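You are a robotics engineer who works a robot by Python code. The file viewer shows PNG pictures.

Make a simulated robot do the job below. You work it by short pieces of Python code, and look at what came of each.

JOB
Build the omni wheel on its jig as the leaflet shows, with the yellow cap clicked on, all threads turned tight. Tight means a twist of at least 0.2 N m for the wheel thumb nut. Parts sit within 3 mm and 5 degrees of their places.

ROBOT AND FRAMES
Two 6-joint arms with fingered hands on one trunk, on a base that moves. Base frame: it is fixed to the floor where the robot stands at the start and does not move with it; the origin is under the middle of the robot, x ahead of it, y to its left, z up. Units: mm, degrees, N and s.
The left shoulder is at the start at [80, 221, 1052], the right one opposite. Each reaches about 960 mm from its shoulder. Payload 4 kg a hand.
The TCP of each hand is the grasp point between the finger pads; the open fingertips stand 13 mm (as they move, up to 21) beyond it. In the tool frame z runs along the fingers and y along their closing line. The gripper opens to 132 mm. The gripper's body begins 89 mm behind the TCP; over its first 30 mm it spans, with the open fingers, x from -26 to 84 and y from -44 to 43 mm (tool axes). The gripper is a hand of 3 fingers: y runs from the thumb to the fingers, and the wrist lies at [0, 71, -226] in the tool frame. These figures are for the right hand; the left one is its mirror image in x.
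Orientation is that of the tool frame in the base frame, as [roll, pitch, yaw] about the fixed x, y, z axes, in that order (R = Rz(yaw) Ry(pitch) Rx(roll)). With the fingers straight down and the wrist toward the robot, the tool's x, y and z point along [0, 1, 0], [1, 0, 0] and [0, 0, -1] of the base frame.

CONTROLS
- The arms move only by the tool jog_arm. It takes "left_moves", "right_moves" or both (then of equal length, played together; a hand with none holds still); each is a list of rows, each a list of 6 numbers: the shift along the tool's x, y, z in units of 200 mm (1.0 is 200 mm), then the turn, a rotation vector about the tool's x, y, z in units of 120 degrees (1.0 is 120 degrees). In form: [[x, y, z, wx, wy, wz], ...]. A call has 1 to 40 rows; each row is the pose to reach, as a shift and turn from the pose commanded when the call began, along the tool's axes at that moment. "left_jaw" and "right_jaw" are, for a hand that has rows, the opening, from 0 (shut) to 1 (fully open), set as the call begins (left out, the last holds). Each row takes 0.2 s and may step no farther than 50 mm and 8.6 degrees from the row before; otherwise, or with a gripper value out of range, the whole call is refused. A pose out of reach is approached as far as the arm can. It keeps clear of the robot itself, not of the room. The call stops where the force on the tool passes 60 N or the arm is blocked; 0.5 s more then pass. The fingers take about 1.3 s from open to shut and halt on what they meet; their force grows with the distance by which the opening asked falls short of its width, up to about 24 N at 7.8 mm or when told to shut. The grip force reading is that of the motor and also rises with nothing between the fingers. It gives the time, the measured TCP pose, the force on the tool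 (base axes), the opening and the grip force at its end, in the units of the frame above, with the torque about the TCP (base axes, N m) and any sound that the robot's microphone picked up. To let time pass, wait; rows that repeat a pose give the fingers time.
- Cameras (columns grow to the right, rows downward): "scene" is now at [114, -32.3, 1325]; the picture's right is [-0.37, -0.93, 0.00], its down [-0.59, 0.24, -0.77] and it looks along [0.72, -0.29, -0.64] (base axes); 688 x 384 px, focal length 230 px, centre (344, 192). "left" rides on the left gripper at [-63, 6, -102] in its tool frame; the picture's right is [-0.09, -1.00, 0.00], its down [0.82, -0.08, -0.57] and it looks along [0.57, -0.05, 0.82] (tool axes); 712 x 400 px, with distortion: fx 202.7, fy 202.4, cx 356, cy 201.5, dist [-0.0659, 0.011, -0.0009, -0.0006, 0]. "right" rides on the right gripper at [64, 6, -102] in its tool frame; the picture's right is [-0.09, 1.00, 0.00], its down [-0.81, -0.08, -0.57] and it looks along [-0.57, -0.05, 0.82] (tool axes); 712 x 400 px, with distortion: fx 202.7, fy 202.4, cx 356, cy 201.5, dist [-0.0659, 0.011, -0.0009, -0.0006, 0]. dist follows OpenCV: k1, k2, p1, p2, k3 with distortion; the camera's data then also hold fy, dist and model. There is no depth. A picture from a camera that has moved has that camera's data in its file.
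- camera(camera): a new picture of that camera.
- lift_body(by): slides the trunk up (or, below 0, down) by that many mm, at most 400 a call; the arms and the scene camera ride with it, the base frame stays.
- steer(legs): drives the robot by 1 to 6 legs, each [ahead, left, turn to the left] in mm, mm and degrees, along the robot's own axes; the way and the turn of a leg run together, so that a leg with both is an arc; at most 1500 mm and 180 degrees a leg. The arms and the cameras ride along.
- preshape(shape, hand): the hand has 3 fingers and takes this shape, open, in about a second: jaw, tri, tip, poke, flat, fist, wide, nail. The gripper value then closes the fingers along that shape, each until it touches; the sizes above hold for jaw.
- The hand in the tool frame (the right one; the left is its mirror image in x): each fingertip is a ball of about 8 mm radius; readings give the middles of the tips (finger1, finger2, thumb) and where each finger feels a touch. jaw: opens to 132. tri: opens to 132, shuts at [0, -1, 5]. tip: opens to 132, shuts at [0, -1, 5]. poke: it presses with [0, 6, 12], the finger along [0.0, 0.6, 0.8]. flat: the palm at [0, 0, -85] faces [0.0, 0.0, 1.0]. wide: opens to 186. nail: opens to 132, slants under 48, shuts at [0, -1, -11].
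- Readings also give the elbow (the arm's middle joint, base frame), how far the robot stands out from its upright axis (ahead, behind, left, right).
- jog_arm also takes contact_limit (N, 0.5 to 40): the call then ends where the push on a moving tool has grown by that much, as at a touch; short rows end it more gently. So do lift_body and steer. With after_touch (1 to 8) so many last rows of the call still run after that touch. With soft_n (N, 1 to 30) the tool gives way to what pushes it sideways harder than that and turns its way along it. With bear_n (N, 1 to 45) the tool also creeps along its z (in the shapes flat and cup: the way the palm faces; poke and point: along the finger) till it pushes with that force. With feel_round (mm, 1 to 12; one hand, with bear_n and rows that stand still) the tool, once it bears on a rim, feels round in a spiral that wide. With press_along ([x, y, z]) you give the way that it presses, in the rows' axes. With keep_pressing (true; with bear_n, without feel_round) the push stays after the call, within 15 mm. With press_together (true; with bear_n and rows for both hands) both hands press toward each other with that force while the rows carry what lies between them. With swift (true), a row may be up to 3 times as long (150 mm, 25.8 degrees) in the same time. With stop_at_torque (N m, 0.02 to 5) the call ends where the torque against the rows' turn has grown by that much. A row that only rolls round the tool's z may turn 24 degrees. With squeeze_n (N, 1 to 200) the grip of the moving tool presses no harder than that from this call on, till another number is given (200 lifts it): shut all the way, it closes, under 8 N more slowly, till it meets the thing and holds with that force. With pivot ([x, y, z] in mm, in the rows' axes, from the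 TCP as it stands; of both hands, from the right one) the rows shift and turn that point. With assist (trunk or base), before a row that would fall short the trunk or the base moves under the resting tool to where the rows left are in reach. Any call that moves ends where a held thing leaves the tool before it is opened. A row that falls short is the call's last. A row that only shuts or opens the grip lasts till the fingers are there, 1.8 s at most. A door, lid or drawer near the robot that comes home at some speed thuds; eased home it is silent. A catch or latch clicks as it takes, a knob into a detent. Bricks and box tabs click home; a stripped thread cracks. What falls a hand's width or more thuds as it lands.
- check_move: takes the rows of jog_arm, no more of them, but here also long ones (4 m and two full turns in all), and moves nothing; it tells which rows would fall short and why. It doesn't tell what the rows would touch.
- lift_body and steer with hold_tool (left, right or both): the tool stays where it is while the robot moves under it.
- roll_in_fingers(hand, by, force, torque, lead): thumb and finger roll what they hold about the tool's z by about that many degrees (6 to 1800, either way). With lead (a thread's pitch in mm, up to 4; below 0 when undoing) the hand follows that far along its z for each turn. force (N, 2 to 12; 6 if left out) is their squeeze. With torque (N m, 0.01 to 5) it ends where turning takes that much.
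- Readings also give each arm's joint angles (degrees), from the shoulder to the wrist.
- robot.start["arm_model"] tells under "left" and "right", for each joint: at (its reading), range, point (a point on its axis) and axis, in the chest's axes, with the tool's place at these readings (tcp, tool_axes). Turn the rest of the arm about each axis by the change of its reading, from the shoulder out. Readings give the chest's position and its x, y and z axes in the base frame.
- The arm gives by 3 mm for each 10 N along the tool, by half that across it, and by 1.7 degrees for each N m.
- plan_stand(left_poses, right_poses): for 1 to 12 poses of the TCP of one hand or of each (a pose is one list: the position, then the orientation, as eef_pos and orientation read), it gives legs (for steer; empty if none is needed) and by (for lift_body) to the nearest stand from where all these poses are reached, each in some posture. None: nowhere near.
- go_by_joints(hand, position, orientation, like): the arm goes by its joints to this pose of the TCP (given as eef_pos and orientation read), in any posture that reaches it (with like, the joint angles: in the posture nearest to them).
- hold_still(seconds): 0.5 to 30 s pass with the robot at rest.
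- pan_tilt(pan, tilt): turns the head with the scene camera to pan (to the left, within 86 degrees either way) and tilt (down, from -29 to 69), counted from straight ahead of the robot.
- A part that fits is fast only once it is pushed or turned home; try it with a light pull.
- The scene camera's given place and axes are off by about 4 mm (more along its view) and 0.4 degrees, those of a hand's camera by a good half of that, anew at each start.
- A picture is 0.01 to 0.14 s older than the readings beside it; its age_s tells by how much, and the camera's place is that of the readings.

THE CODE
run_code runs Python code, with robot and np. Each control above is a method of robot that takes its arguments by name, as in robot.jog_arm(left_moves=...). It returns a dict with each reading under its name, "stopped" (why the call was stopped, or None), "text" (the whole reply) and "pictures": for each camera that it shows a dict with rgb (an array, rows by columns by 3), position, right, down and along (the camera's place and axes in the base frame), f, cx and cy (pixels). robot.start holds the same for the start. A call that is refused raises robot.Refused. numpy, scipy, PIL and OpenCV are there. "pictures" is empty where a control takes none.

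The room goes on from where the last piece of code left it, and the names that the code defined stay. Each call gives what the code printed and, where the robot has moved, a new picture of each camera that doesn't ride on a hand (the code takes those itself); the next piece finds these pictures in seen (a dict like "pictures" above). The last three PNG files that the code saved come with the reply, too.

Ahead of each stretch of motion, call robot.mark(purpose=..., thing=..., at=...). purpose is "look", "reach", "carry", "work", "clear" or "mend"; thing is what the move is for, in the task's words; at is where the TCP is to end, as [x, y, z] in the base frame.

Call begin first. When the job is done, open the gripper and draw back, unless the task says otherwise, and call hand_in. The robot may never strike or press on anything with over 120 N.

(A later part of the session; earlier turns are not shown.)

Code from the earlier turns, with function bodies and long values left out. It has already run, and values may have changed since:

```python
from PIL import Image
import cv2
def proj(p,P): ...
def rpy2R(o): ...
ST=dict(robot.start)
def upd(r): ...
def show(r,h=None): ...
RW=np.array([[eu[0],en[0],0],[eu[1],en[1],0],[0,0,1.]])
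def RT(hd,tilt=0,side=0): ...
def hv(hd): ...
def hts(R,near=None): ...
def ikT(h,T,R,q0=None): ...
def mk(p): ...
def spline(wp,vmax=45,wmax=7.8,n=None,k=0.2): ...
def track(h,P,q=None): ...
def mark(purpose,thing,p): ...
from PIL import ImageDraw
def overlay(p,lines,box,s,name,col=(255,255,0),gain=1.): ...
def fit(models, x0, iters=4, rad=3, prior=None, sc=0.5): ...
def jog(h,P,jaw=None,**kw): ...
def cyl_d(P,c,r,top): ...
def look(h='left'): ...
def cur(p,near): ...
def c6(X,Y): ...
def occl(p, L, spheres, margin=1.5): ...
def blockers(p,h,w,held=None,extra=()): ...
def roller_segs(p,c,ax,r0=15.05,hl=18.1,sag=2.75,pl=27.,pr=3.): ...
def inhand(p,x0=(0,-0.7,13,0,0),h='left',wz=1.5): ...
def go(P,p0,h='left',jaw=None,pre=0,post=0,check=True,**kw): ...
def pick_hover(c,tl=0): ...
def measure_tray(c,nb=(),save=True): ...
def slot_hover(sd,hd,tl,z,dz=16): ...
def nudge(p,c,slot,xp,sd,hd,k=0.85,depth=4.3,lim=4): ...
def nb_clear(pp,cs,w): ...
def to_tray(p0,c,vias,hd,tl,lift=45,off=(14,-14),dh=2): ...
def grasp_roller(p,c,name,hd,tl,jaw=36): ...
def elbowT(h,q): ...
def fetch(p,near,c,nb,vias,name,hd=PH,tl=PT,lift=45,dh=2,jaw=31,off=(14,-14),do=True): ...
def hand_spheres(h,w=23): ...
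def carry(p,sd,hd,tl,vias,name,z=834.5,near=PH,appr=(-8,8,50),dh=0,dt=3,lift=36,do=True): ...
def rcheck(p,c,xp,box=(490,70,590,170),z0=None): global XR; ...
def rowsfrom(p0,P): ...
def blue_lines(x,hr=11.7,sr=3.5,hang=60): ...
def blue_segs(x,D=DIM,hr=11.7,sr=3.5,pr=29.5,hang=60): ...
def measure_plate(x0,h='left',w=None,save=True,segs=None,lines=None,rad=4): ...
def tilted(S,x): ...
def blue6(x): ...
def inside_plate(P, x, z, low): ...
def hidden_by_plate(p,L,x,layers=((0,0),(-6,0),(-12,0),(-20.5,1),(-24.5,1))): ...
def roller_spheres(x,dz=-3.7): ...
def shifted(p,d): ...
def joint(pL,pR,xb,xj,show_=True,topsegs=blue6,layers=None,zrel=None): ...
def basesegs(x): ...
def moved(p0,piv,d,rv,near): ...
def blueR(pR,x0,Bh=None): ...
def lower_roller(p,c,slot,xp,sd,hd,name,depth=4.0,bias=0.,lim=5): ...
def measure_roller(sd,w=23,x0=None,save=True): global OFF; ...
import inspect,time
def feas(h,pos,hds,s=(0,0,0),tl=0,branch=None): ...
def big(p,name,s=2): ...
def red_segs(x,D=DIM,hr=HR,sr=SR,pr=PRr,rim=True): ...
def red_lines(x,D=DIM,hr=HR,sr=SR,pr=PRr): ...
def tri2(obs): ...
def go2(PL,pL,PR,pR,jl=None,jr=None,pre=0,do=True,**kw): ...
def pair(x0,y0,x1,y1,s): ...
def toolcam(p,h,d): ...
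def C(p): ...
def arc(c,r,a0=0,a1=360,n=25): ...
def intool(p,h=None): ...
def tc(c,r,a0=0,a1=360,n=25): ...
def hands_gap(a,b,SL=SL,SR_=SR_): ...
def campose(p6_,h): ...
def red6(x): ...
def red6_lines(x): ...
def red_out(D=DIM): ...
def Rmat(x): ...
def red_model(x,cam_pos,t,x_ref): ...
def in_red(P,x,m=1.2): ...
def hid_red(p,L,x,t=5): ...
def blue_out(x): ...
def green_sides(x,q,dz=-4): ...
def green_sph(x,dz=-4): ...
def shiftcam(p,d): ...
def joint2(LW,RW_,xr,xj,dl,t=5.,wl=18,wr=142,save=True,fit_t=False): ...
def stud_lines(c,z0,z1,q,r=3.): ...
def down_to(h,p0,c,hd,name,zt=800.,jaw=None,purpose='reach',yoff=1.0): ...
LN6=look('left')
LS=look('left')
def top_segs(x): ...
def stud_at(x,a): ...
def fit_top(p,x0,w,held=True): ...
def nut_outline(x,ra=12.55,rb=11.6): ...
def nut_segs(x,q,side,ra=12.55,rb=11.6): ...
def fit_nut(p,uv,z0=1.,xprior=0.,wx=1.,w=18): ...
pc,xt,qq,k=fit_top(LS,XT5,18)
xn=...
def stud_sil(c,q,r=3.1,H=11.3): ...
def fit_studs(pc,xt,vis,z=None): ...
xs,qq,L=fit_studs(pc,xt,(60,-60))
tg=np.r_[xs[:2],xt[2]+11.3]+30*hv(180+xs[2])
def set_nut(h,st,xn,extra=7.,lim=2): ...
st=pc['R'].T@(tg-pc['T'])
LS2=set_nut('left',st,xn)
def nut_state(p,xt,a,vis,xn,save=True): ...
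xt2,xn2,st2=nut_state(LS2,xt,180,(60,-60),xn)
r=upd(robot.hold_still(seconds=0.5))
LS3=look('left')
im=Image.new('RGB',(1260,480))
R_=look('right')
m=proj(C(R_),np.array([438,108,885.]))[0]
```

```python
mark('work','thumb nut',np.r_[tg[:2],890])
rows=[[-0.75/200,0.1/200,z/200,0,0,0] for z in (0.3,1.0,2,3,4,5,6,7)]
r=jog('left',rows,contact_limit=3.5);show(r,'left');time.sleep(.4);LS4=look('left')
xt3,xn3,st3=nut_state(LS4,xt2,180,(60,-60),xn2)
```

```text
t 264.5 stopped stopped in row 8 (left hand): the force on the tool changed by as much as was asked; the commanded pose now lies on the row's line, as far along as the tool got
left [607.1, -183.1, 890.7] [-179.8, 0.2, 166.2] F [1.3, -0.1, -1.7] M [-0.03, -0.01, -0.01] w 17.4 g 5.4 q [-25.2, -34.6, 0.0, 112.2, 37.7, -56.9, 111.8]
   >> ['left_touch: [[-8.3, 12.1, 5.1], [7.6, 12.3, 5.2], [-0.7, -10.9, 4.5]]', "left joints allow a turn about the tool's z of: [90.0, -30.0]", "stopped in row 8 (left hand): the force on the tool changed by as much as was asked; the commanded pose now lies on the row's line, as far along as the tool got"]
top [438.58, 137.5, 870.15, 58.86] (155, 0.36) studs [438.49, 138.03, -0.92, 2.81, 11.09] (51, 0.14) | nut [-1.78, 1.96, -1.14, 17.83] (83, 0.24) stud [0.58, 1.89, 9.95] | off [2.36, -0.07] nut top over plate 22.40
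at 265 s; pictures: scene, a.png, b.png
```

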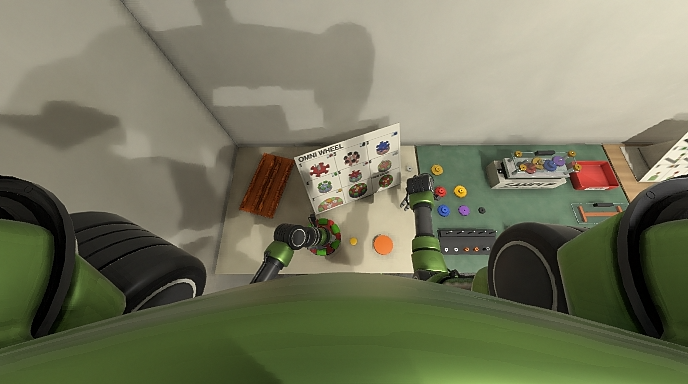

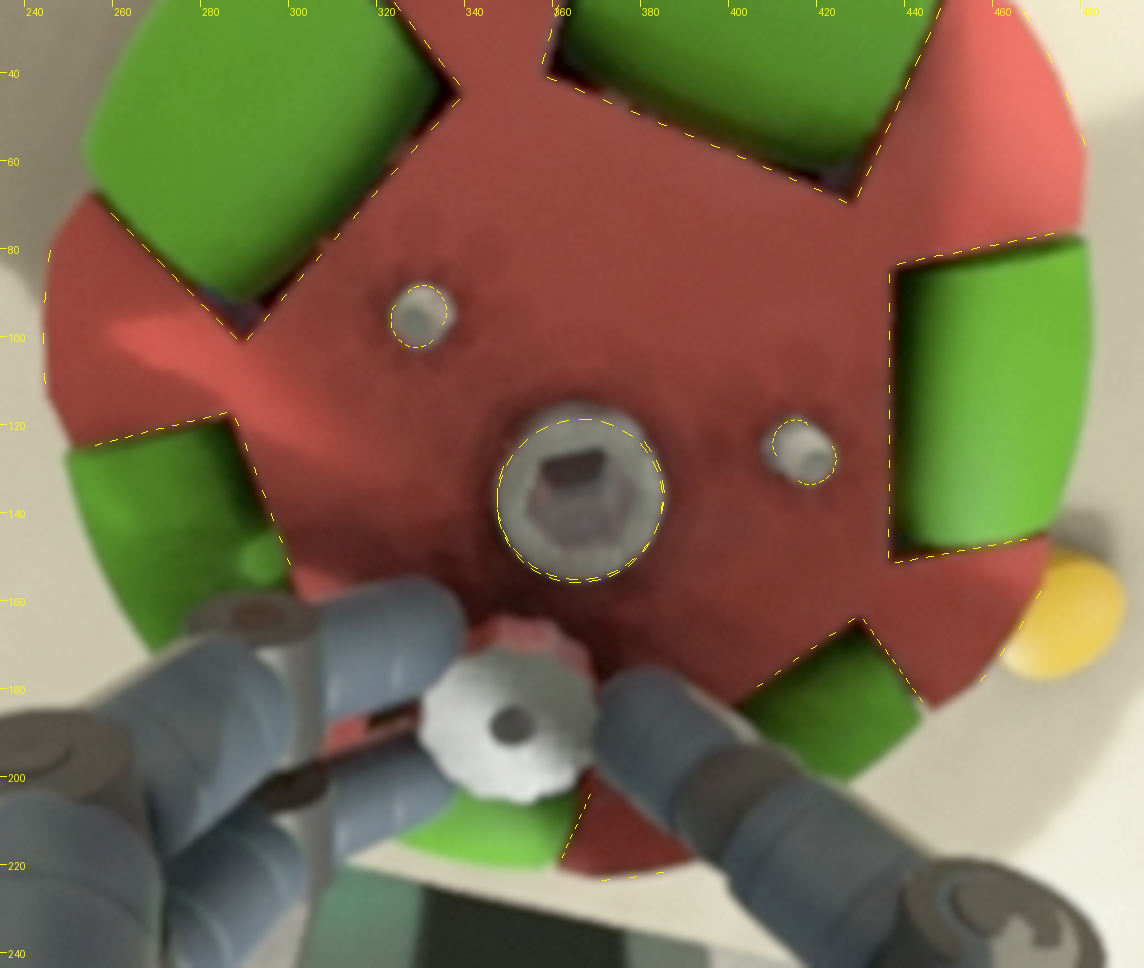

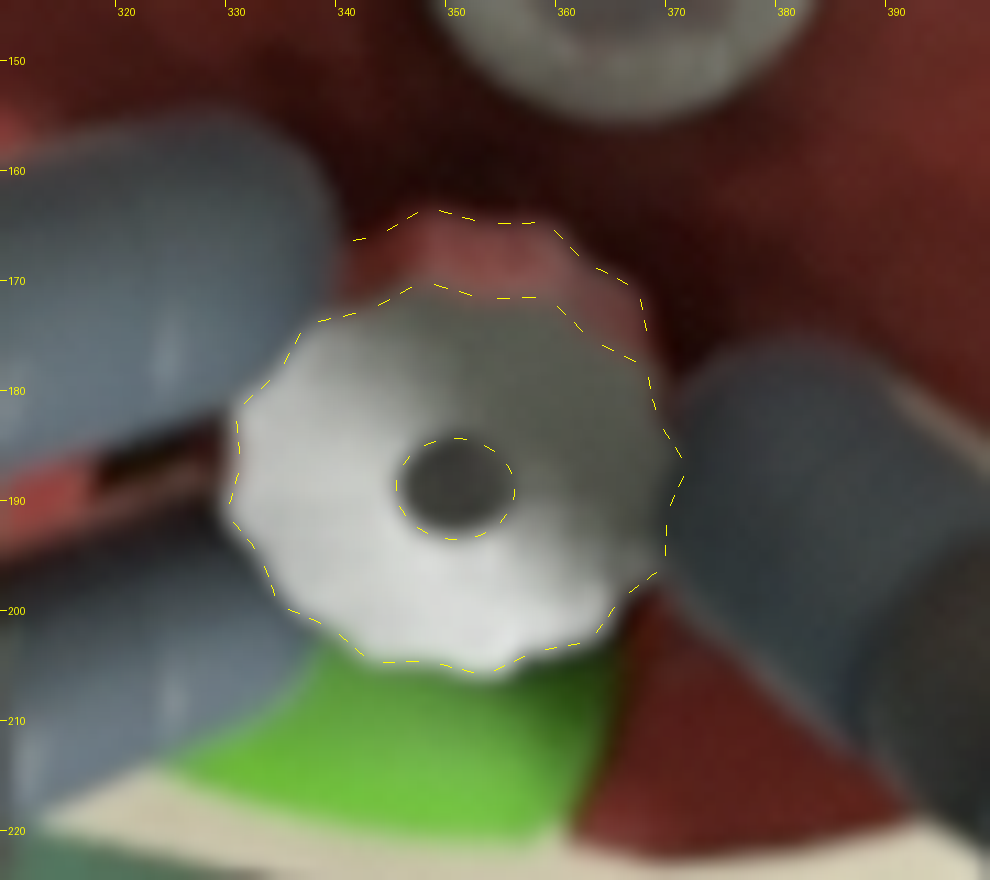

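```python
mark('work','thumb nut',np.r_[tg[:2],886])
r=upd(robot.roll_in_fingers(hand='left',by=360,torque=0.3,lead=1.25));show(r,'left');print(ST['left_fingertips']);time.sleep(.4)
LS5=look('left')
xt4,xn4,st4=nut_state(LS5,xt3,180,(60,-60),xn3)
```

```text
t 310.1 stopped None
left [609.6, -179.8, 892.4] [179.8, 0.7, 106.5] F [0.1, -0.4, 0.1] M [0.0, 0.02, 0.02] w 24.9 g 0.1 q [-22.0, -24.8, 0.0, 107.5, 36.1, -99.6, 64.9]
   >> ['left_mean force: [0.12, 0.03, 0.59]', 'right_mean force: [0.11, -0.2, -0.09]', 'fingers rolled: 360.0', 'strokes: 6']
[[-12.2, 21.0, 5.0], [12.5, 19.8, 6.5], [-1.0, -23.0, 4.0]]
top [436.5, 138.05, 868.9, 56.9] (138, 0.35) studs [436.81, 138.31, -2.92, 3.3, 11.31] (45, 0.29) | nut [-2.43, 0.89, -0.01, 18.29] (83, 0.27) stud [0.8, 0.19, 11.73] | off [3.23, -0.7] nut top over plate 23.04
at 310 s; pictures: scene, a.png, b.png
```

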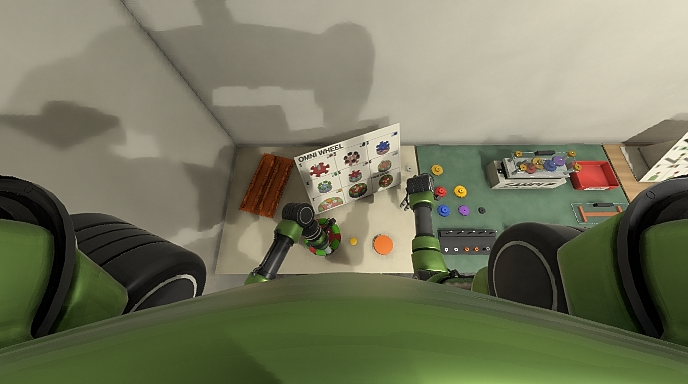

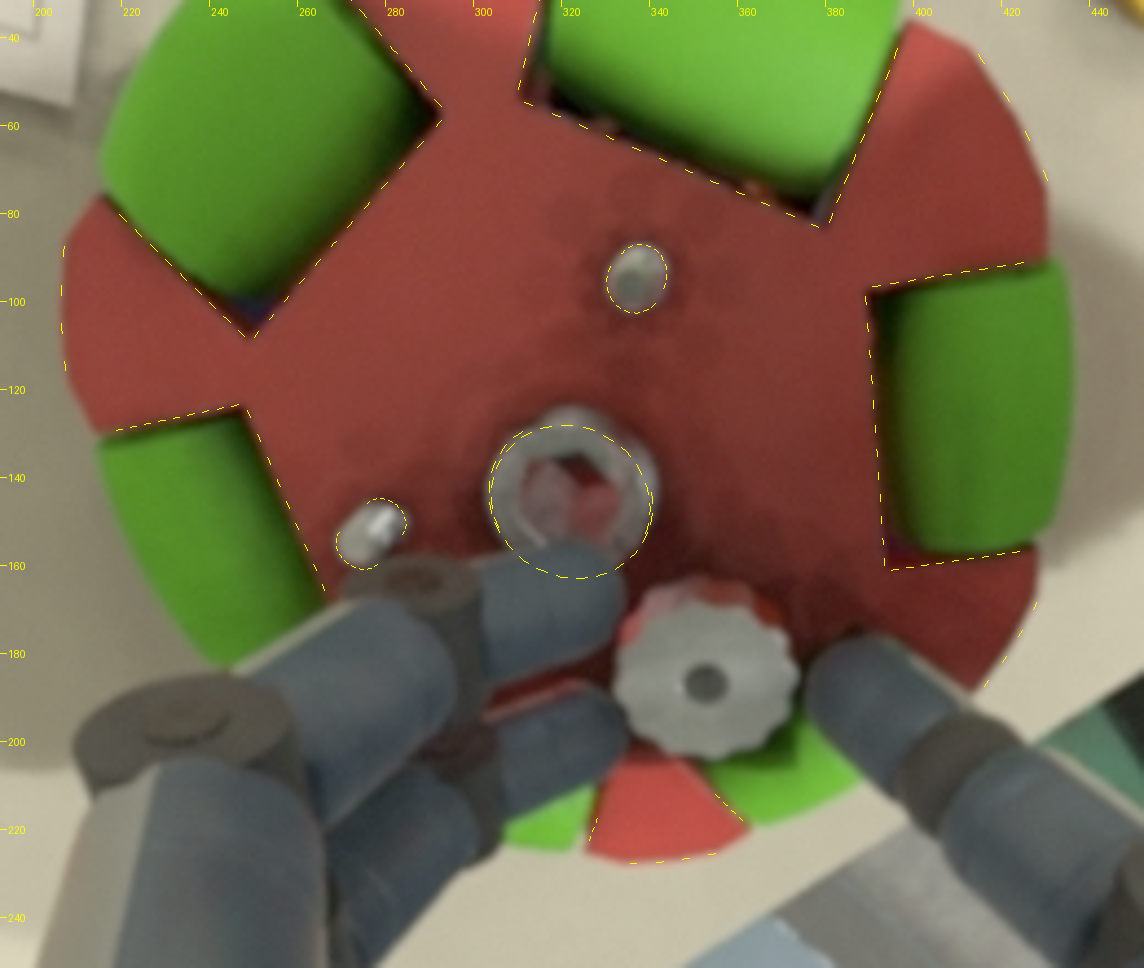

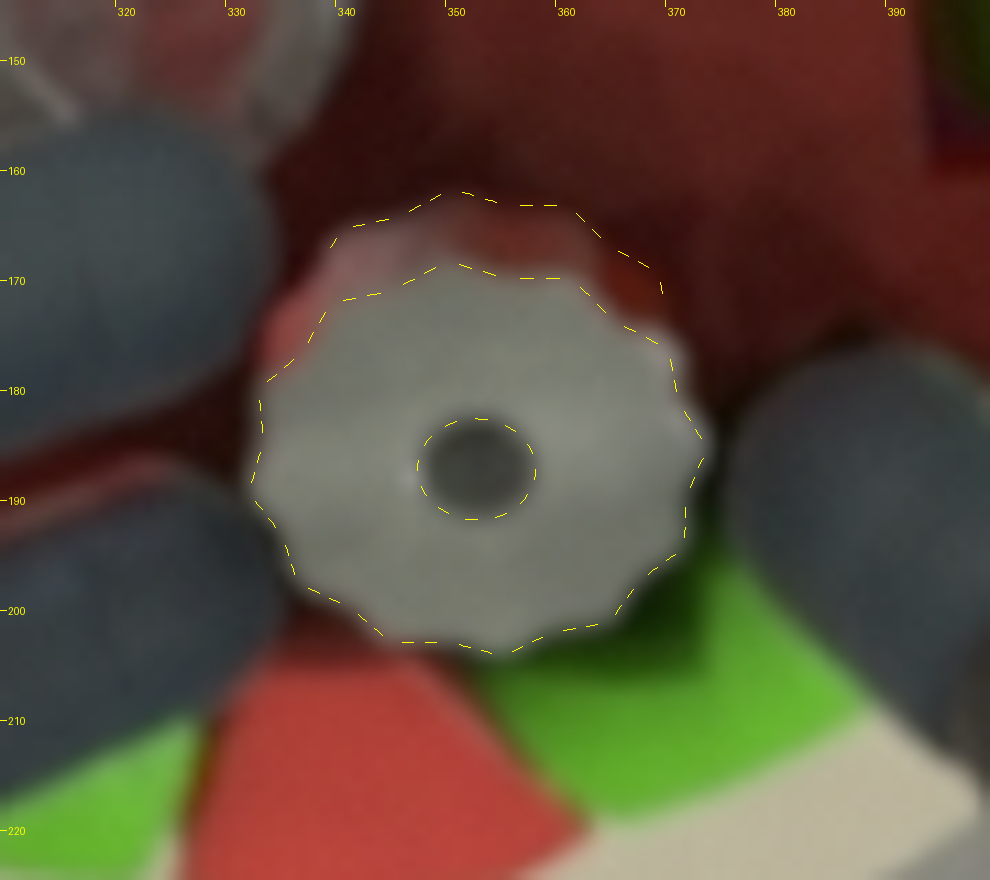

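```python
pc=C(LS5);p0=cur(LS5,-138);print(p0)
def nut_height(p,st,xn):
    q=intool(p);o=q['position'];r_=xn[:3]-o;t=((st[:2]-o[:2])@r_[:2])/(r_[:2]@r_[:2]);X=o+t*r_;return X,st[2]+11.3-X[2]
print(nut_height(LS4,st3,xn3),nut_height(LS5,st4,xn4))
studT=pc['T']+pc['R']@st4;print(studT)
for hd in (-40,-45,-50,-55,-65,-80,-95,-110):
    g=np.r_[studT[:2],886,hd,0,0];q,e=ikT('left',*mk(g),[-25,-34,0,110,37,-50,120]);print(hd,q.round(),round(e,2),robot.check_move(left_moves=rowsfrom(p0,[g]))['text'][:110].split('\n')[0])
def tipclear(h,a,hd,zc,w,others=()):
    # clearance of the fingertips (centres zc above the plate) to hub, rollers, other nuts
    s=30*hv(a);R=RT(hd);out=[]
    for t,r in(([-12,w/2+8.3,0],8),([12,w/2+8.3,0],8),([0,-w/2-9.5,0],9)):
        X=s+R@t;X[2]=zc
        dh=cyl_d(X[None],np.zeros(2),11,7.3)[0]-r
        dr=min(np.hypot(X@hv(60*k)-60,zc+9.5)-14.8 if abs(X@hv(60*k-90))<25 else 99 for k in range(6))-r
        dn=min([cyl_d(X[None],(30*hv(b))[:2],12.5,13)[0]-r for b in others]+[99])
        out.append((dh,dr,dn))
    return np.min(out,0).round(1).tolist()
for zc in(14.5,12.5,10.5):
    print(zc,[(hd,tipclear('left',180,hd,zc,18)[:2],tipclear('left',180,hd,zc,27)[:2]) for hd in(-40,-50,-60,-100,-110,-120)])
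```

```text
[ 435.9  108.6  891.9 -137.7   -0.2    0.7]
(array([0.6, 1.9, 2.7]), np.float64(18.56907007055064)) (array([0.8, 0.7, 5.4]), np.float64(17.628238624610464))
[435.3 108.3 880.2]
-40 [-36. -37.   0. 112.   7. -35. 172.] 6.91 left hand would fall short: row 1 (row 1: joint 6 at its end (1 is at the shoulder); short by 2.0 mm and 3.0 d
-45 [-38. -37.   0. 112.   7. -36. 169.] 0.0 every row is in reach
-50 [-36. -37.   0. 112.  15. -37. 157.] 0.0 every row is in reach
-55 [-33. -37.   0. 112.  22. -40. 146.] 0.0 every row is in reach
-65 [-28. -36.   0. 112.  32. -47. 127.] 0.0 every row is in reach
-80 [-23. -34.   0. 111.  39. -59. 108.] 0.0 every row is in reach
-95 [-20. -31.   0. 110.  41. -71.  94.] 0.0 every row is in reach
-110 [-19. -29.   0. 108.  40. -82.  83.] 0.0 every row is in reach
14.5 [(-40, [2.4, 2.8], [2.0, 1.8]), (-50, [5.0, 3.1], [5.2, 2.1]), (-60, [7.8, 3.6], [8.7, 2.7]), (-100, [4.6, 9.2], [7.0, 8.8]), (-110, [1.8, 9.9], [3.4, 8.8]), (-120, [-0.1, 7.9], [0.5, 6.5])]
12.5 [(-40, [1.2, 1.0], [0.8, -0.1]), (-50, [4.1, 1.2], [4.3, 0.2]), (-60, [7.1, 1.8], [8.0, 0.9]), (-100, [3.5, 7.7], [6.1, 7.3]), (-110, [0.4, 8.5], [2.3, 7.4]), (-120, [-1.9, 6.4], [-1.1, 4.9])]
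10.5 [(-40, [0.4, -0.9], [-0.1, -2.0]), (-50, [3.4, -0.6], [3.7, -1.7]), (-60, [6.5, 0.0], [7.5, -1.0]), (-100, [2.8, 6.3], [5.5, 5.9]), (-110, [-0.6, 7.2], [1.4, 6.0]), (-120, [-3.5, 5.0], [-2.4, 3.4])]
at 310 s; pictures: scene
```

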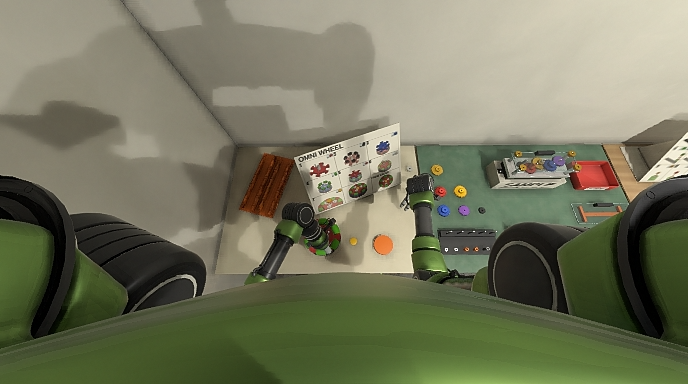

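```python
ntop=studT+[0,0,17.6-11.3]
def thumb_over(c,hd,h,dz,rr=8.,ty=-31.7):
    return np.r_[c+[0,0,13+dz]-RT(hd)@[0,ty+rr,0],hd,0,0]
g=thumb_over(ntop,-64,'left',3.5);print(g)
P=spline([p0,np.r_[p0[:2],g[2]+1,-128,0,0],np.r_[(p0[:2]+g[:2])/2+[0,3],g[2]+1,-92,0,0],g],vmax=12,wmax=8.2)
Q,w=track('left',P);print(len(P),w,Q.min(0),Q.max(0));print(P)
mark('reach','thumb nut',g);go(P,p0,jaw=45);time.sleep(.5)
LS6=look('left');print(cur(LS6,-64),ST['left_fingertips']);overlay(LS6,[],(240,30,500,260),4.4,'a.png',gain=1.4)
```

```text
[414.  98. 903. -64.   0.   0.]
12 2.49463268588533e-10 [-21.8 -39.6   0.  107.8  34.1 -99.2  66.7] [-17.3 -24.9   0.  116.4  40.6 -50.4 122. ]
[[ 435.9  108.6  895.6 -135.5   -0.1    0.5]
 [ 435.9  108.6  902.4 -130.8   -0.     0.1]
 [ 435.6  108.6  904.  -123.4    0.     0. ]
 [ 434.   108.3  904.  -116.     0.     0. ]
 [ 431.4  107.8  904.  -108.5    0.     0. ]
 [ 428.5  107.2  904.  -101.1    0.     0. ]
 [ 425.6  106.5  904.   -93.7    0.     0. ]
 [ 422.9  105.4  903.9  -86.3    0.     0. ]
 [ 420.1  103.4  903.7  -78.8    0.     0. ]
 [ 417.1  100.8  903.4  -71.4    0.     0. ]
 [ 415.    98.9  903.1  -66.5    0.     0. ]
 [ 414.    98.   903.   -64.     0.     0. ]]
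t 313.0 stopped None
left [609.5, -156.1, 903.6] [-179.9, 0.1, -179.9] F [0.2, -0.5, 0.0] M [0.03, 0.02, -0.05] w 43.4 g 0.1 q [-22.1, -39.8, 0.0, 116.7, 34.1, -50.2, 121.8]
   >> ["left joints allow a turn about the tool's z of: [100.0, -10.0]"]
[413.4  98.  904.5 -64.4   0.    0.2] [[-12.0, 30.4, 4.4], [12.1, 30.1, 7.1], [0.3, -33.0, 3.9]]
at 313 s; pictures: scene, a.png
```

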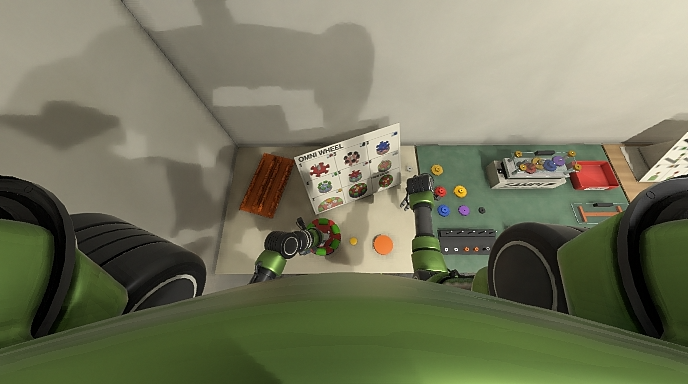

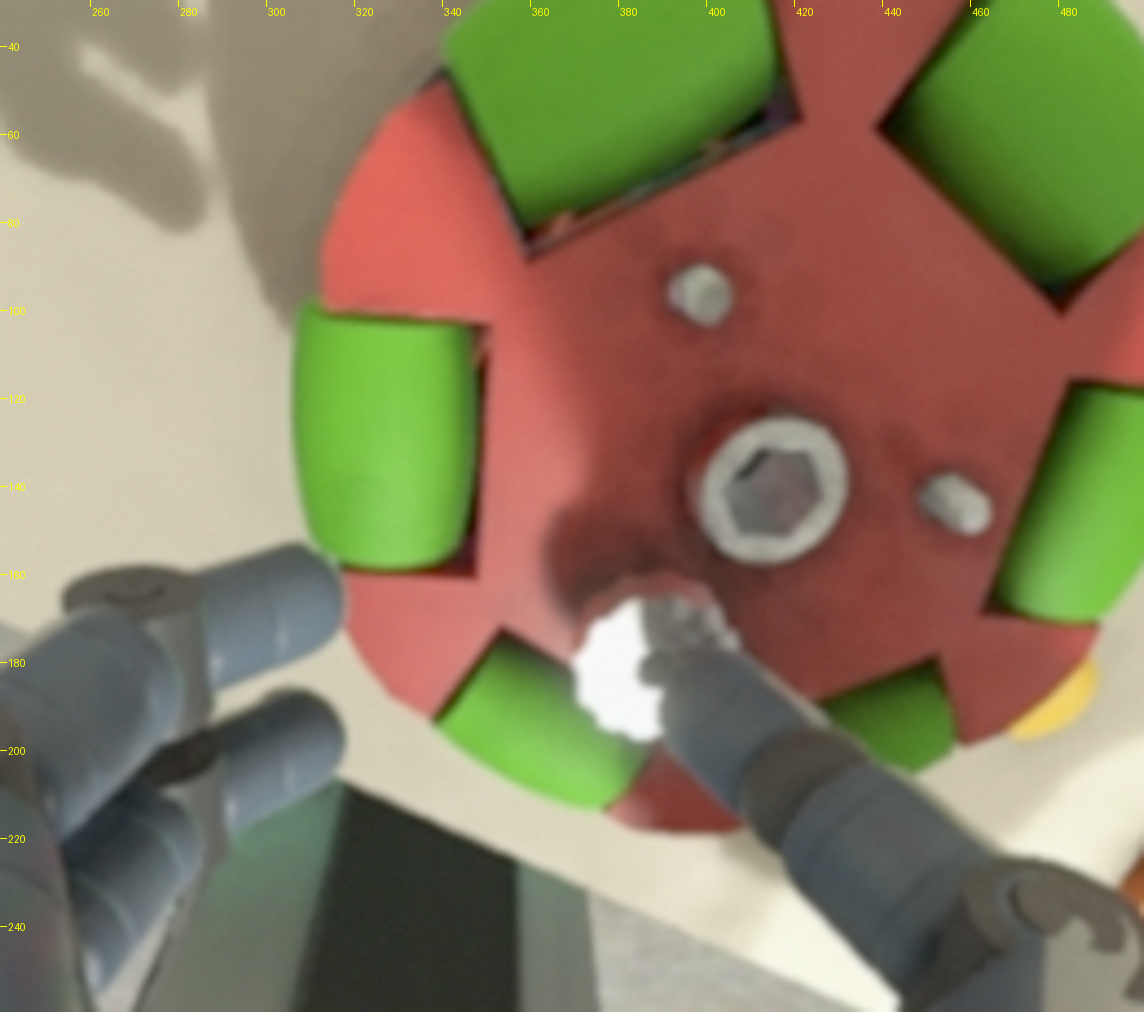

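```python
def wheel_now(p,xt,vis,w,extraB=()):
    h=p['hand'];pc,xt,qq,k=fit_top(p,xt,w,held=False)
    xs,q2,L=fit_studs(pc,xt,vis) if vis else (np.r_[xt[:2],xt[3]-59.9],None,[])
    return pc,xt,xs,list(top_segs(xt)[k])+list(L),(qq,q2)
def nut_on_stud(p,pc,xt,xs,a,h0,w):
    # nut known to be on the stud: fit its height, knurl phase and a small sideways slack
    h=p['hand'];s=np.r_[xs[:2],xt[2]]+30*hv(a+xs[2]);B=blockers(pc,h,w);best=None
    for ph in(0,7.5,15,22.5):
        x=np.r_[s[:2],s[2]+h0,ph];S=nut_outline(x)[:,1];v=pc['position']-s;v[2]=0;v/=np.linalg.norm(v);side=(S-s)@v>7
        k=~occl(pc,nut_segs(x,pc,side)[:,1],B,.5)
        x,qq=fit([(lambda x:pc,lambda x,q:nut_segs(x,q,side)[k])],x,iters=5,rad=2.5,sc=.4,prior=lambda x:np.repeat((x[:3]-s)@v*.5,150))
        if best is None or qq[1]<best[1][1]:best=x,qq,nut_segs(x,pc,side)[k]
    x,qq,L=best
    print('nut top over plate %.2f phase %.1f'%(x[2]-xt[2],x[3]%30),qq,'slack',(x[:2]-s[:2]).round(2).tolist(),'top in tool',(pc['R'].T@(x[:3]-pc['T'])).round(2).tolist())
    return x,list(L)
NUTS_ON=[180]
def survey(p,xt,a,vis,h0,save='a.png'):
    w=ST[p['hand']+'_width'];pc,xt,xs,L,qq=wheel_now(p,xt,vis,w);print('top',xt.round(2).tolist(),'studs',np.round(xs,2).tolist(),qq)
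    x,Ln=nut_on_stud(p,pc,xt,xs,a,h0,w)
    if save: m=proj(pc,(xt[:3]+x[:3])/2)[0];overlay(pc,L+Ln,(m[0]-75,m[1]-75,m[0]+75,m[1]+60),7.5,save,gain=1.3)
    return xt,x,pc
xt5,xn5,pc=survey(LS6,xt4,180,(60,-60),17.6)
```

```text
top [437.24, 136.64, 870.07, 56.77] studs [437.16, 137.1, -2.71, 2.72, 11.02] ((195, 0.25), (51, 0.14))
nut top over plate 16.61 phase 23.5 (192, 0.01) slack [-0.56, -0.62] top in tool [1.78, -23.26, 17.86]
at 313 s; pictures: a.png
```

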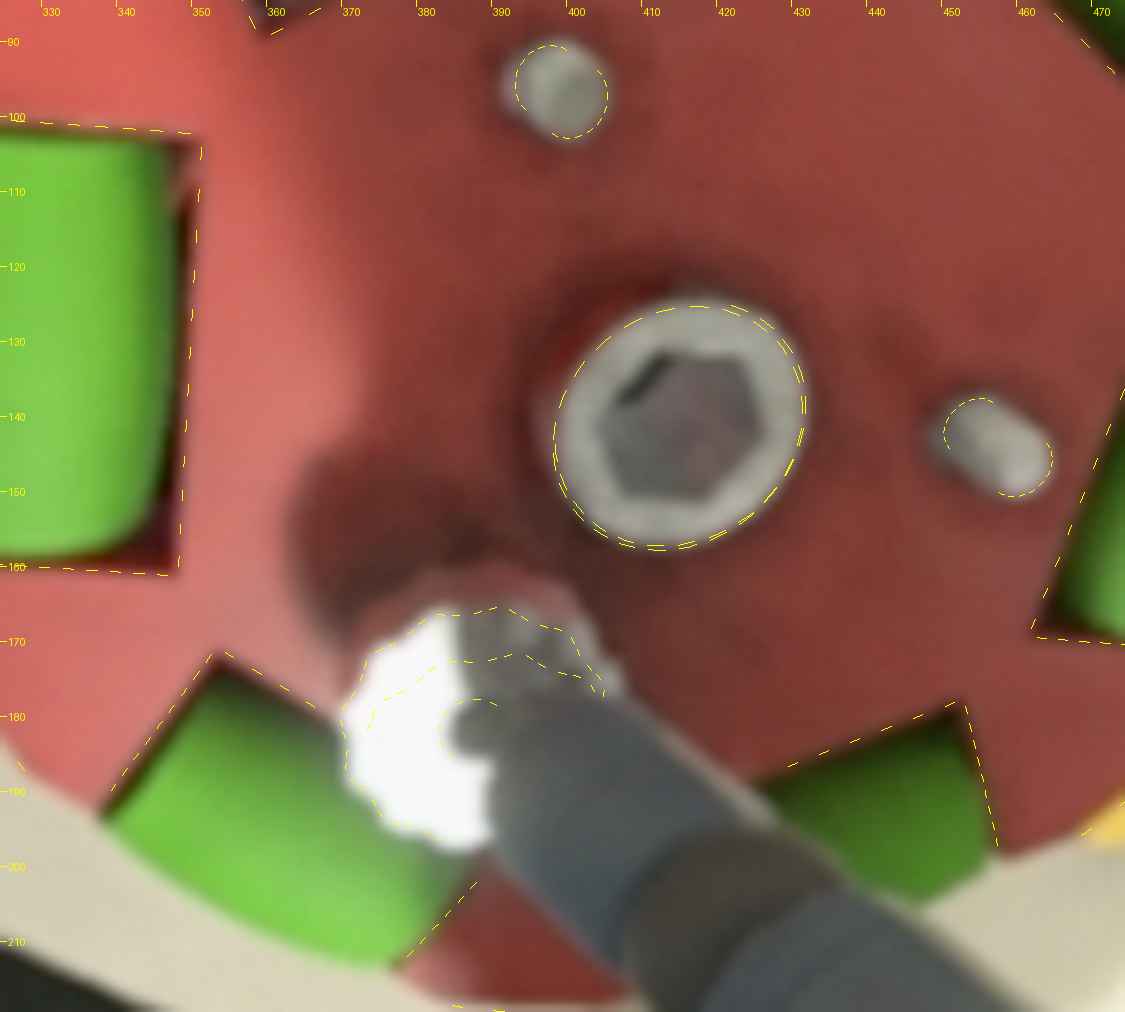

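```python
_ns=nut_segs
def nut_segs(x,q,side,ra=12.55,rb=11.6):
    S=nut_outline(x,ra,rb);S2=S[side]+[0,0,9. if x[2]<500 else -9.]
    H=np.array([[x[:3]+3.2*np.array([np.cos(a+j),np.sin(a+j),0]) for j in(-.1,0,.1)] for a in np.radians(np.arange(0,360,30))])
    return np.r_[S,S2,H]
xt5,xn5,pc=survey(LS6,xt4,180,(60,-60),17.6,save=None)
def crank(h,top,turns,thumb=(0,-32,13.),rr=8.3,per=10,bear=4,lead=0.):
    d=np.array(top[:2])-thumb[:2];z=top[2]-thumb[2]-.3
    th=np.radians(-90+np.r_[0,0,np.arange(1,turns*per+1)*360/per])
    rows=[[(d[0]+rr*np.cos(t))/200,(d[1]+rr*np.sin(t))/200,(z+lead*(t+np.pi/2)/2/np.pi)/200,0,0,0] for t in th]
    r=jog(h,rows,bear_n=bear);show(r,h);time.sleep(.4);return look(h)
top=pc['R'].T@(xn5[:3]-pc['T'])
mark('work','thumb nut',cur(LS6,-64)-[0,0,7,0,0,0])
LS7=crank('left',top,2)
xt6,xn6,pc=survey(LS7,xt5,180,(60,-60),15.5)
```

```text
top [437.24, 136.64, 870.07, 56.77] studs [437.16, 137.1, -2.71, 2.72, 11.02] ((195, 0.25), (51, 0.14))
nut top over plate 16.52 phase 22.4 (198, 0.01) slack [-0.5, -0.56] top in tool [1.74, -23.34, 17.95]
t 318.0 stopped None
left [608.8, -154.9, 901.3] [-179.6, 0.3, 180.0] F [0.4, 1.9, 3.6] M [-0.11, -0.04, 0.03] w 43.6 g 0.0 q [-22.4, -40.0, 0.0, 116.3, 34.2, -49.3, 121.7]
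   >> ['left_touch: [-, -, [2.0, -32.9, 14.0]]', "left joints allow a turn about the tool's z of: [100.0, -10.0]"]
top [437.98, 136.95, 869.87, 57.33] studs [437.79, 137.54, -2.42, 2.69, 11.0] ((190, 0.25), (46, 0.17))
nut top over plate 16.48 phase 28.4 (200, 0.01) slack [-0.13, -0.13] top in tool [0.64, -24.98, 15.96]
at 318 s; pictures: scene, a.png
```

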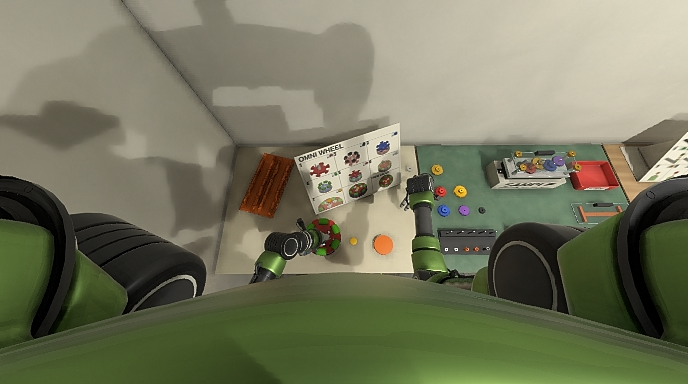

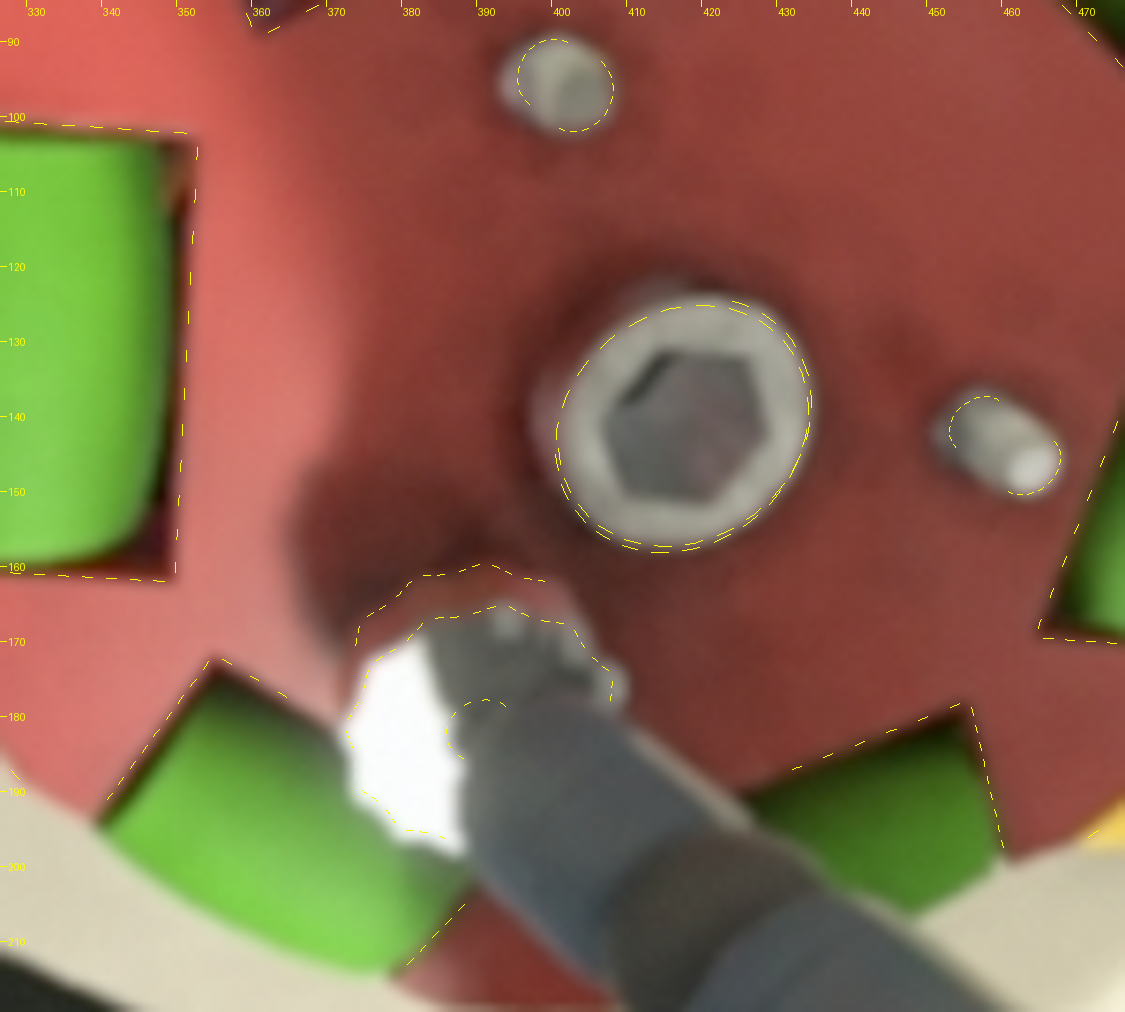

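```python
def rectify(p,xt,z,c,half=26,s=11,gain=1.4):
    pc=C(p);g=np.linspace(-half,half,2*half*s);Ux,Vy=np.meshgrid(g,-g);a=xt[3]-60
    X=xt[:3]+[0,0,z]+(c[0]+Ux.ravel())[:,None]*hv(a-90)+(c[1]+Vy.ravel())[:,None]*hv(a)
    uv=proj(pc,X).reshape(len(g),len(g),2).astype(np.float32)
    im=cv2.remap(np.asarray(p['rgb'],np.uint8),uv[...,0],uv[...,1],cv2.INTER_CUBIC)
    im=Image.fromarray((255*(im/255.)**(1/gain)).astype(np.uint8));d=ImageDraw.Draw(im)
    return im,d,(lambda x,y:((x-c[0]+half)*s,(half-(y-c[1]))*s))
out=Image.new('RGB',(1144,1144))
for i,(q,x) in enumerate(((LS4,xt3),(LS5,xt4),(LS6,xt5),(LS7,xt6))):
    im,d,f=rectify(q,x,17,(0,-30));d.ellipse([*f(-12.5,-17.5),*f(12.5,-42.5)],outline=(255,255,0));d.ellipse([*f(-3.2,-26.8),*f(3.2,-33.2)],outline=(255,255,0));out.paste(im,(572*(i%2),572*(i//2)))
    print((C(q)['position']-x[:3]-30*hv(180+x[3]-60)).round())
out.save('a.png')
out=Image.new('RGB',(1144,572))
for i,(q,x) in enumerate(((LS6,xt5),(LS7,xt6))):
    im,d,f=rectify(q,x,0,(-10,-22));
    for v in range(-35,16,5):d.line([f(v,4),f(v,-48)],fill=(255,255,0) if v%10==0 else (120,120,0)) if v in(-25,-20) else None
    for v in(-15,-10):d.line([f(-36,v),f(16,v)],fill=(255,255,0))
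    out.paste(im,(572*i,0))
out.save('b.png')
```

```text
[-17.  64. 125.]
[ 45.  47. 128.]
[-54.  48. 139.]
[-56.  46. 137.]
at 318 s; pictures: a.png, b.png
```

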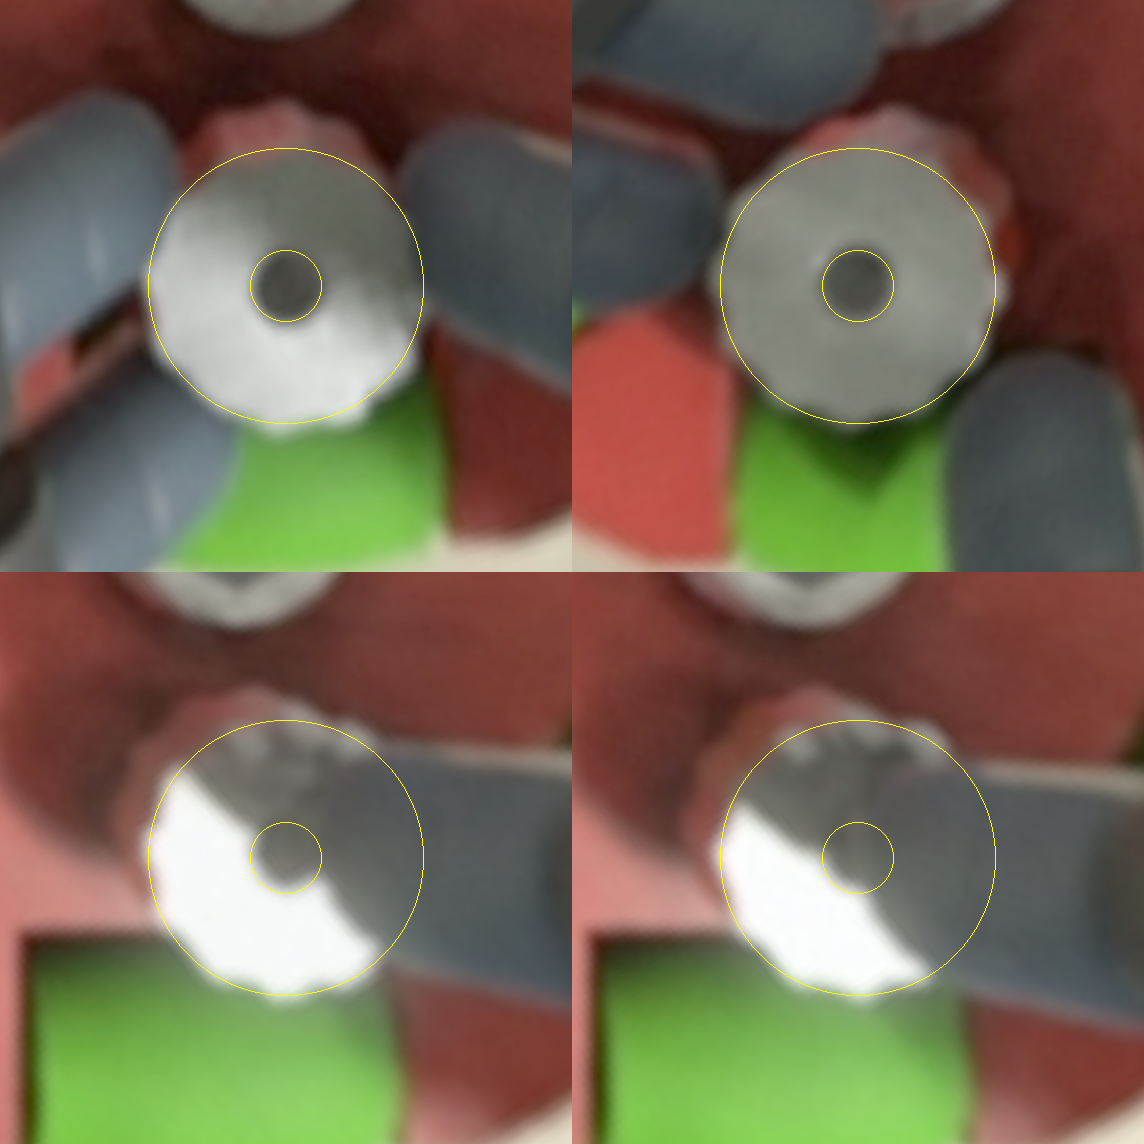

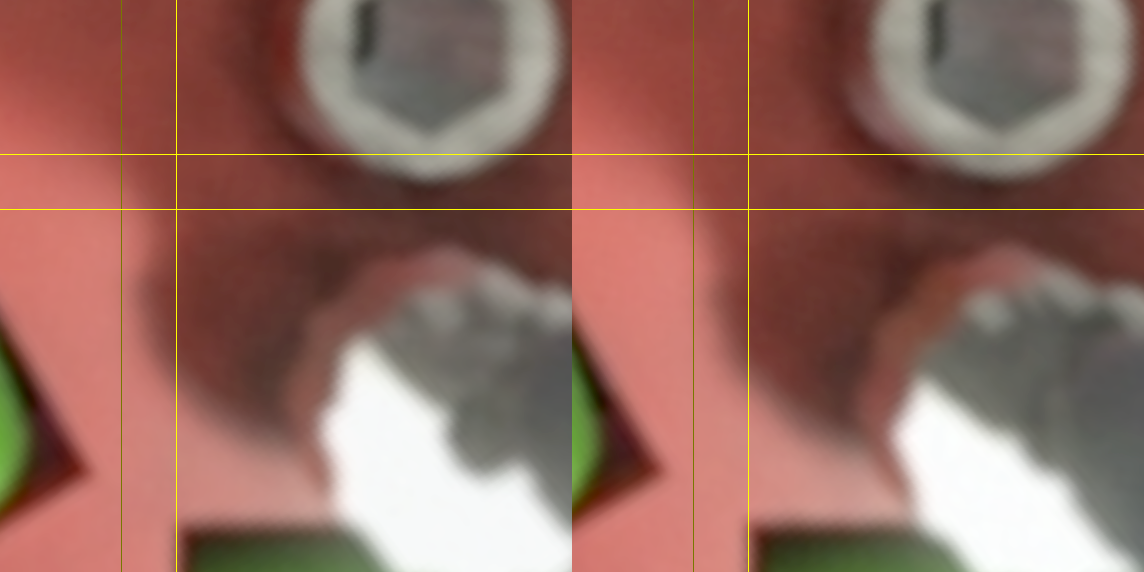

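```python
p0=cur(LS7,-64);sT=np.r_[xn6[:2],0]
g=np.r_[sT[:2],p0[2]-10.4,-53,0,0];g[:3]-=RT(-53)@[0.4,0.9,0]
P=np.array([np.r_[p0[:2]+(g-p0)[:2]*a,p0[2]+z,p0[3:]+(g-p0)[3:]*b] for a,b,z in((0,0,3.5),(.35,.3,4),(.8,.7,3.5),(1,1,1),(1,1,-4),(1,1,-8),(1,1,-10.4))])
mark('reach','thumb nut',g);go(P,p0,jaw=32);time.sleep(.5)
LS8=look('left');xt7,xn7,pc=survey(LS8,xt6,180,(60,-60),16.8);print(ST['left_fingertips'])
```

```text
t 319.9 stopped None
left [608.3, -180.3, 890.1] [179.6, 0.2, -168.5] F [0.0, -0.2, -0.9] M [0.0, -0.01, 0.01] w 31.1 g 0.1 q [-35.6, -37.0, 0.0, 113.3, 17.0, -39.2, 153.2]
   >> ["left joints allow a turn about the tool's z of: [110.0, 0.0]"]
top [438.47, 136.21, 869.39, 57.2] studs [438.21, 136.72, -2.17, 2.91, 11.07] ((152, 0.25), (50, 0.21))
nut top over plate 17.47 phase 7.2 (211, 0.02) slack [-0.07, -0.01] top in tool [0.69, 0.65, 3.62]
[[-12.1, 23.9, 5.0], [11.9, 23.4, 4.3], [0.5, -24.8, 4.1]]
at 320 s; pictures: scene, a.png
```

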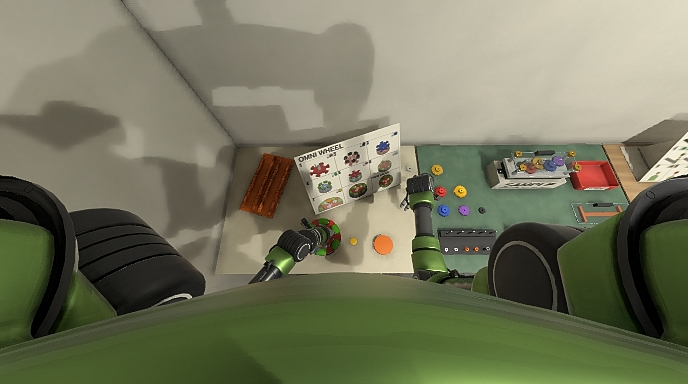

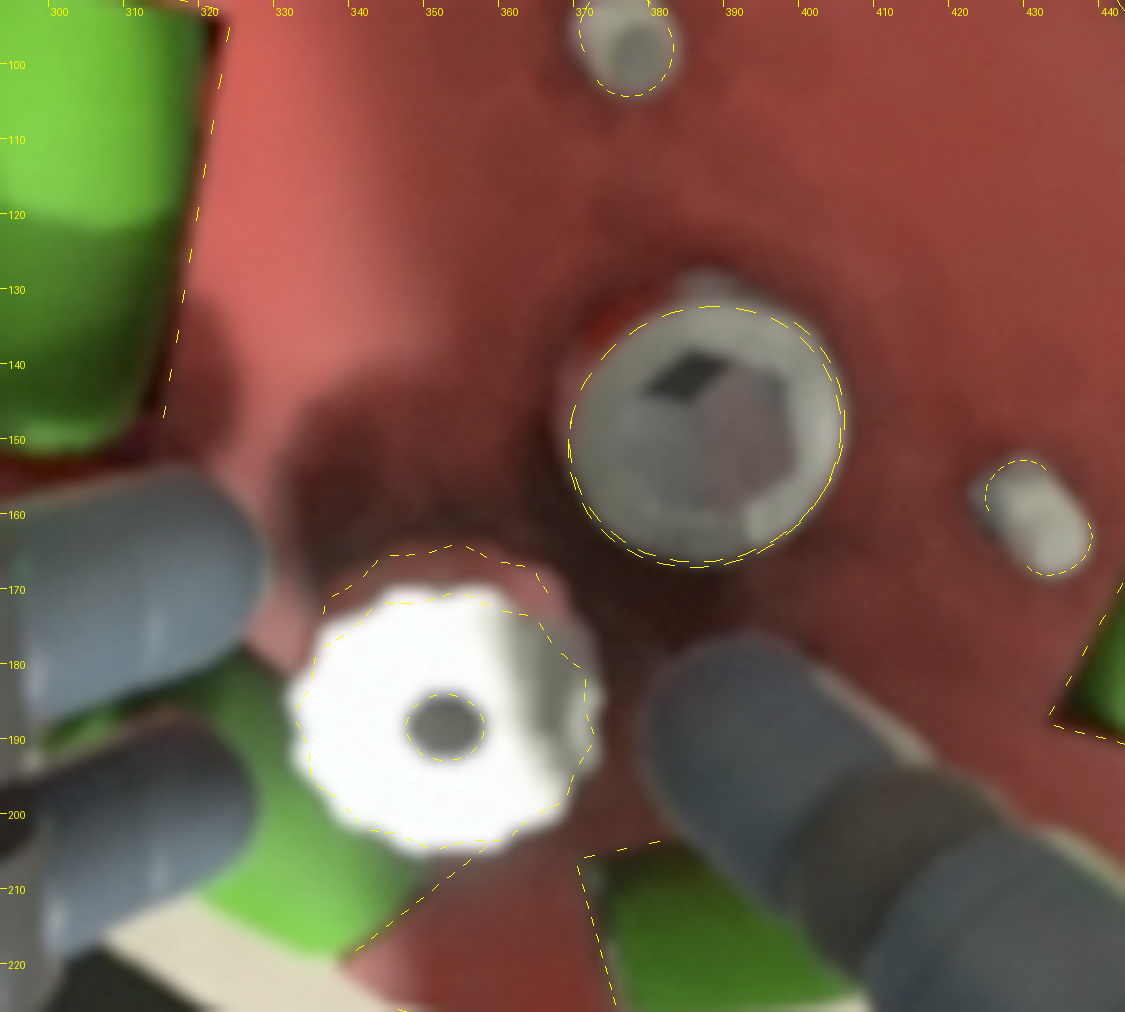

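```python
def nut_segs(x,q,side,ra=13.05,rb=12.15):
    S=nut_outline(x,ra,rb);S2=S[side]+[0,0,9. if x[2]<500 else -9.]
    H=np.array([[x[:3]+3.2*np.array([np.cos(a+j),np.sin(a+j),0]) for j in(-.1,0,.1)] for a in np.radians(np.arange(0,360,30))])
    return np.r_[S,S2,H]
xt7,xn7,pc=survey(LS8,xt6,180,(60,-60),16.8,save=None)
def brief(r,h):
    R=RW.T@rpy2R(ST[h+'_orientation']);F=R.T@(RW.T@np.array(ST[h+'_ft_force']))
    print('t',r['time_s'],'hd %.1f'%hts(R,-60)[0],'z',ST[h+'_eef_pos'][2],'Ftool',F.round(1).tolist(),'Mz',ST[h+'_wrist_torque'][2],'w',ST[h+'_width'],'g',ST[h+'_grasp_force'],r.get(h+'_touch',''),r.get('heard',''),(r['stopped'] or '')[:90])
def turn(h,ang,sq=7,tq=.25,n=3,d=(0,0,0)):
    d=[a/200 for a in d];rows=[d+[0,0,0]]+[d+[0,0,ang*(i+1)/n/120] for i in range(n)]
    r=jog(h,rows,jaw=0,squeeze_n=sq,stop_at_torque=tq);brief(r,h);return r
def back(h,ang,dz=0.,d=(0,0),n=3,jaw=29):
    d=[d[0]/200,d[1]/200,dz/200];rows=[[0.]*6]+[d+[0,0,-ang*(i+1)/n/120] for i in range(n)]
    r=jog(h,rows,jaw=jaw,swift=True);brief(r,h);return r
mark('work','thumb nut',np.r_[xn7[:2],889])
r=turn('left',60,d=(0,0,.8));time.sleep(.3)
LS9=look('left');xt8,xn8,pc=survey(LS9,xt7,180,(60,-60),17)
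```

```text
top [438.47, 136.21, 869.39, 57.2] studs [438.21, 136.72, -2.17, 2.91, 11.07] ((152, 0.25), (50, 0.21))
nut top over plate 17.54 phase 27.9 (222, 0.02) slack [-0.05, 0.01] top in tool [0.68, 0.62, 3.55]
t 321.8 hd -112.9 z 889.5 Ftool [1.4, -0.7, 0.5] Mz 0.03 w 16.5 g 7.1 [[-6.8, 13.1, 5.0], [8.0, 11.7, 4.9], [0.9, -11.6, 4.5]]  
top [437.12, 136.22, 869.38, 56.66] studs [437.38, 136.86, -3.01, 2.62, 11.12] ((150, 0.27), (51, 0.14))
nut top over plate 17.47 phase 1.8 (205, 0.0) slack [-0.1, 0.04] top in tool [0.68, 1.82, 2.26]
at 322 s; pictures: scene, a.png
```

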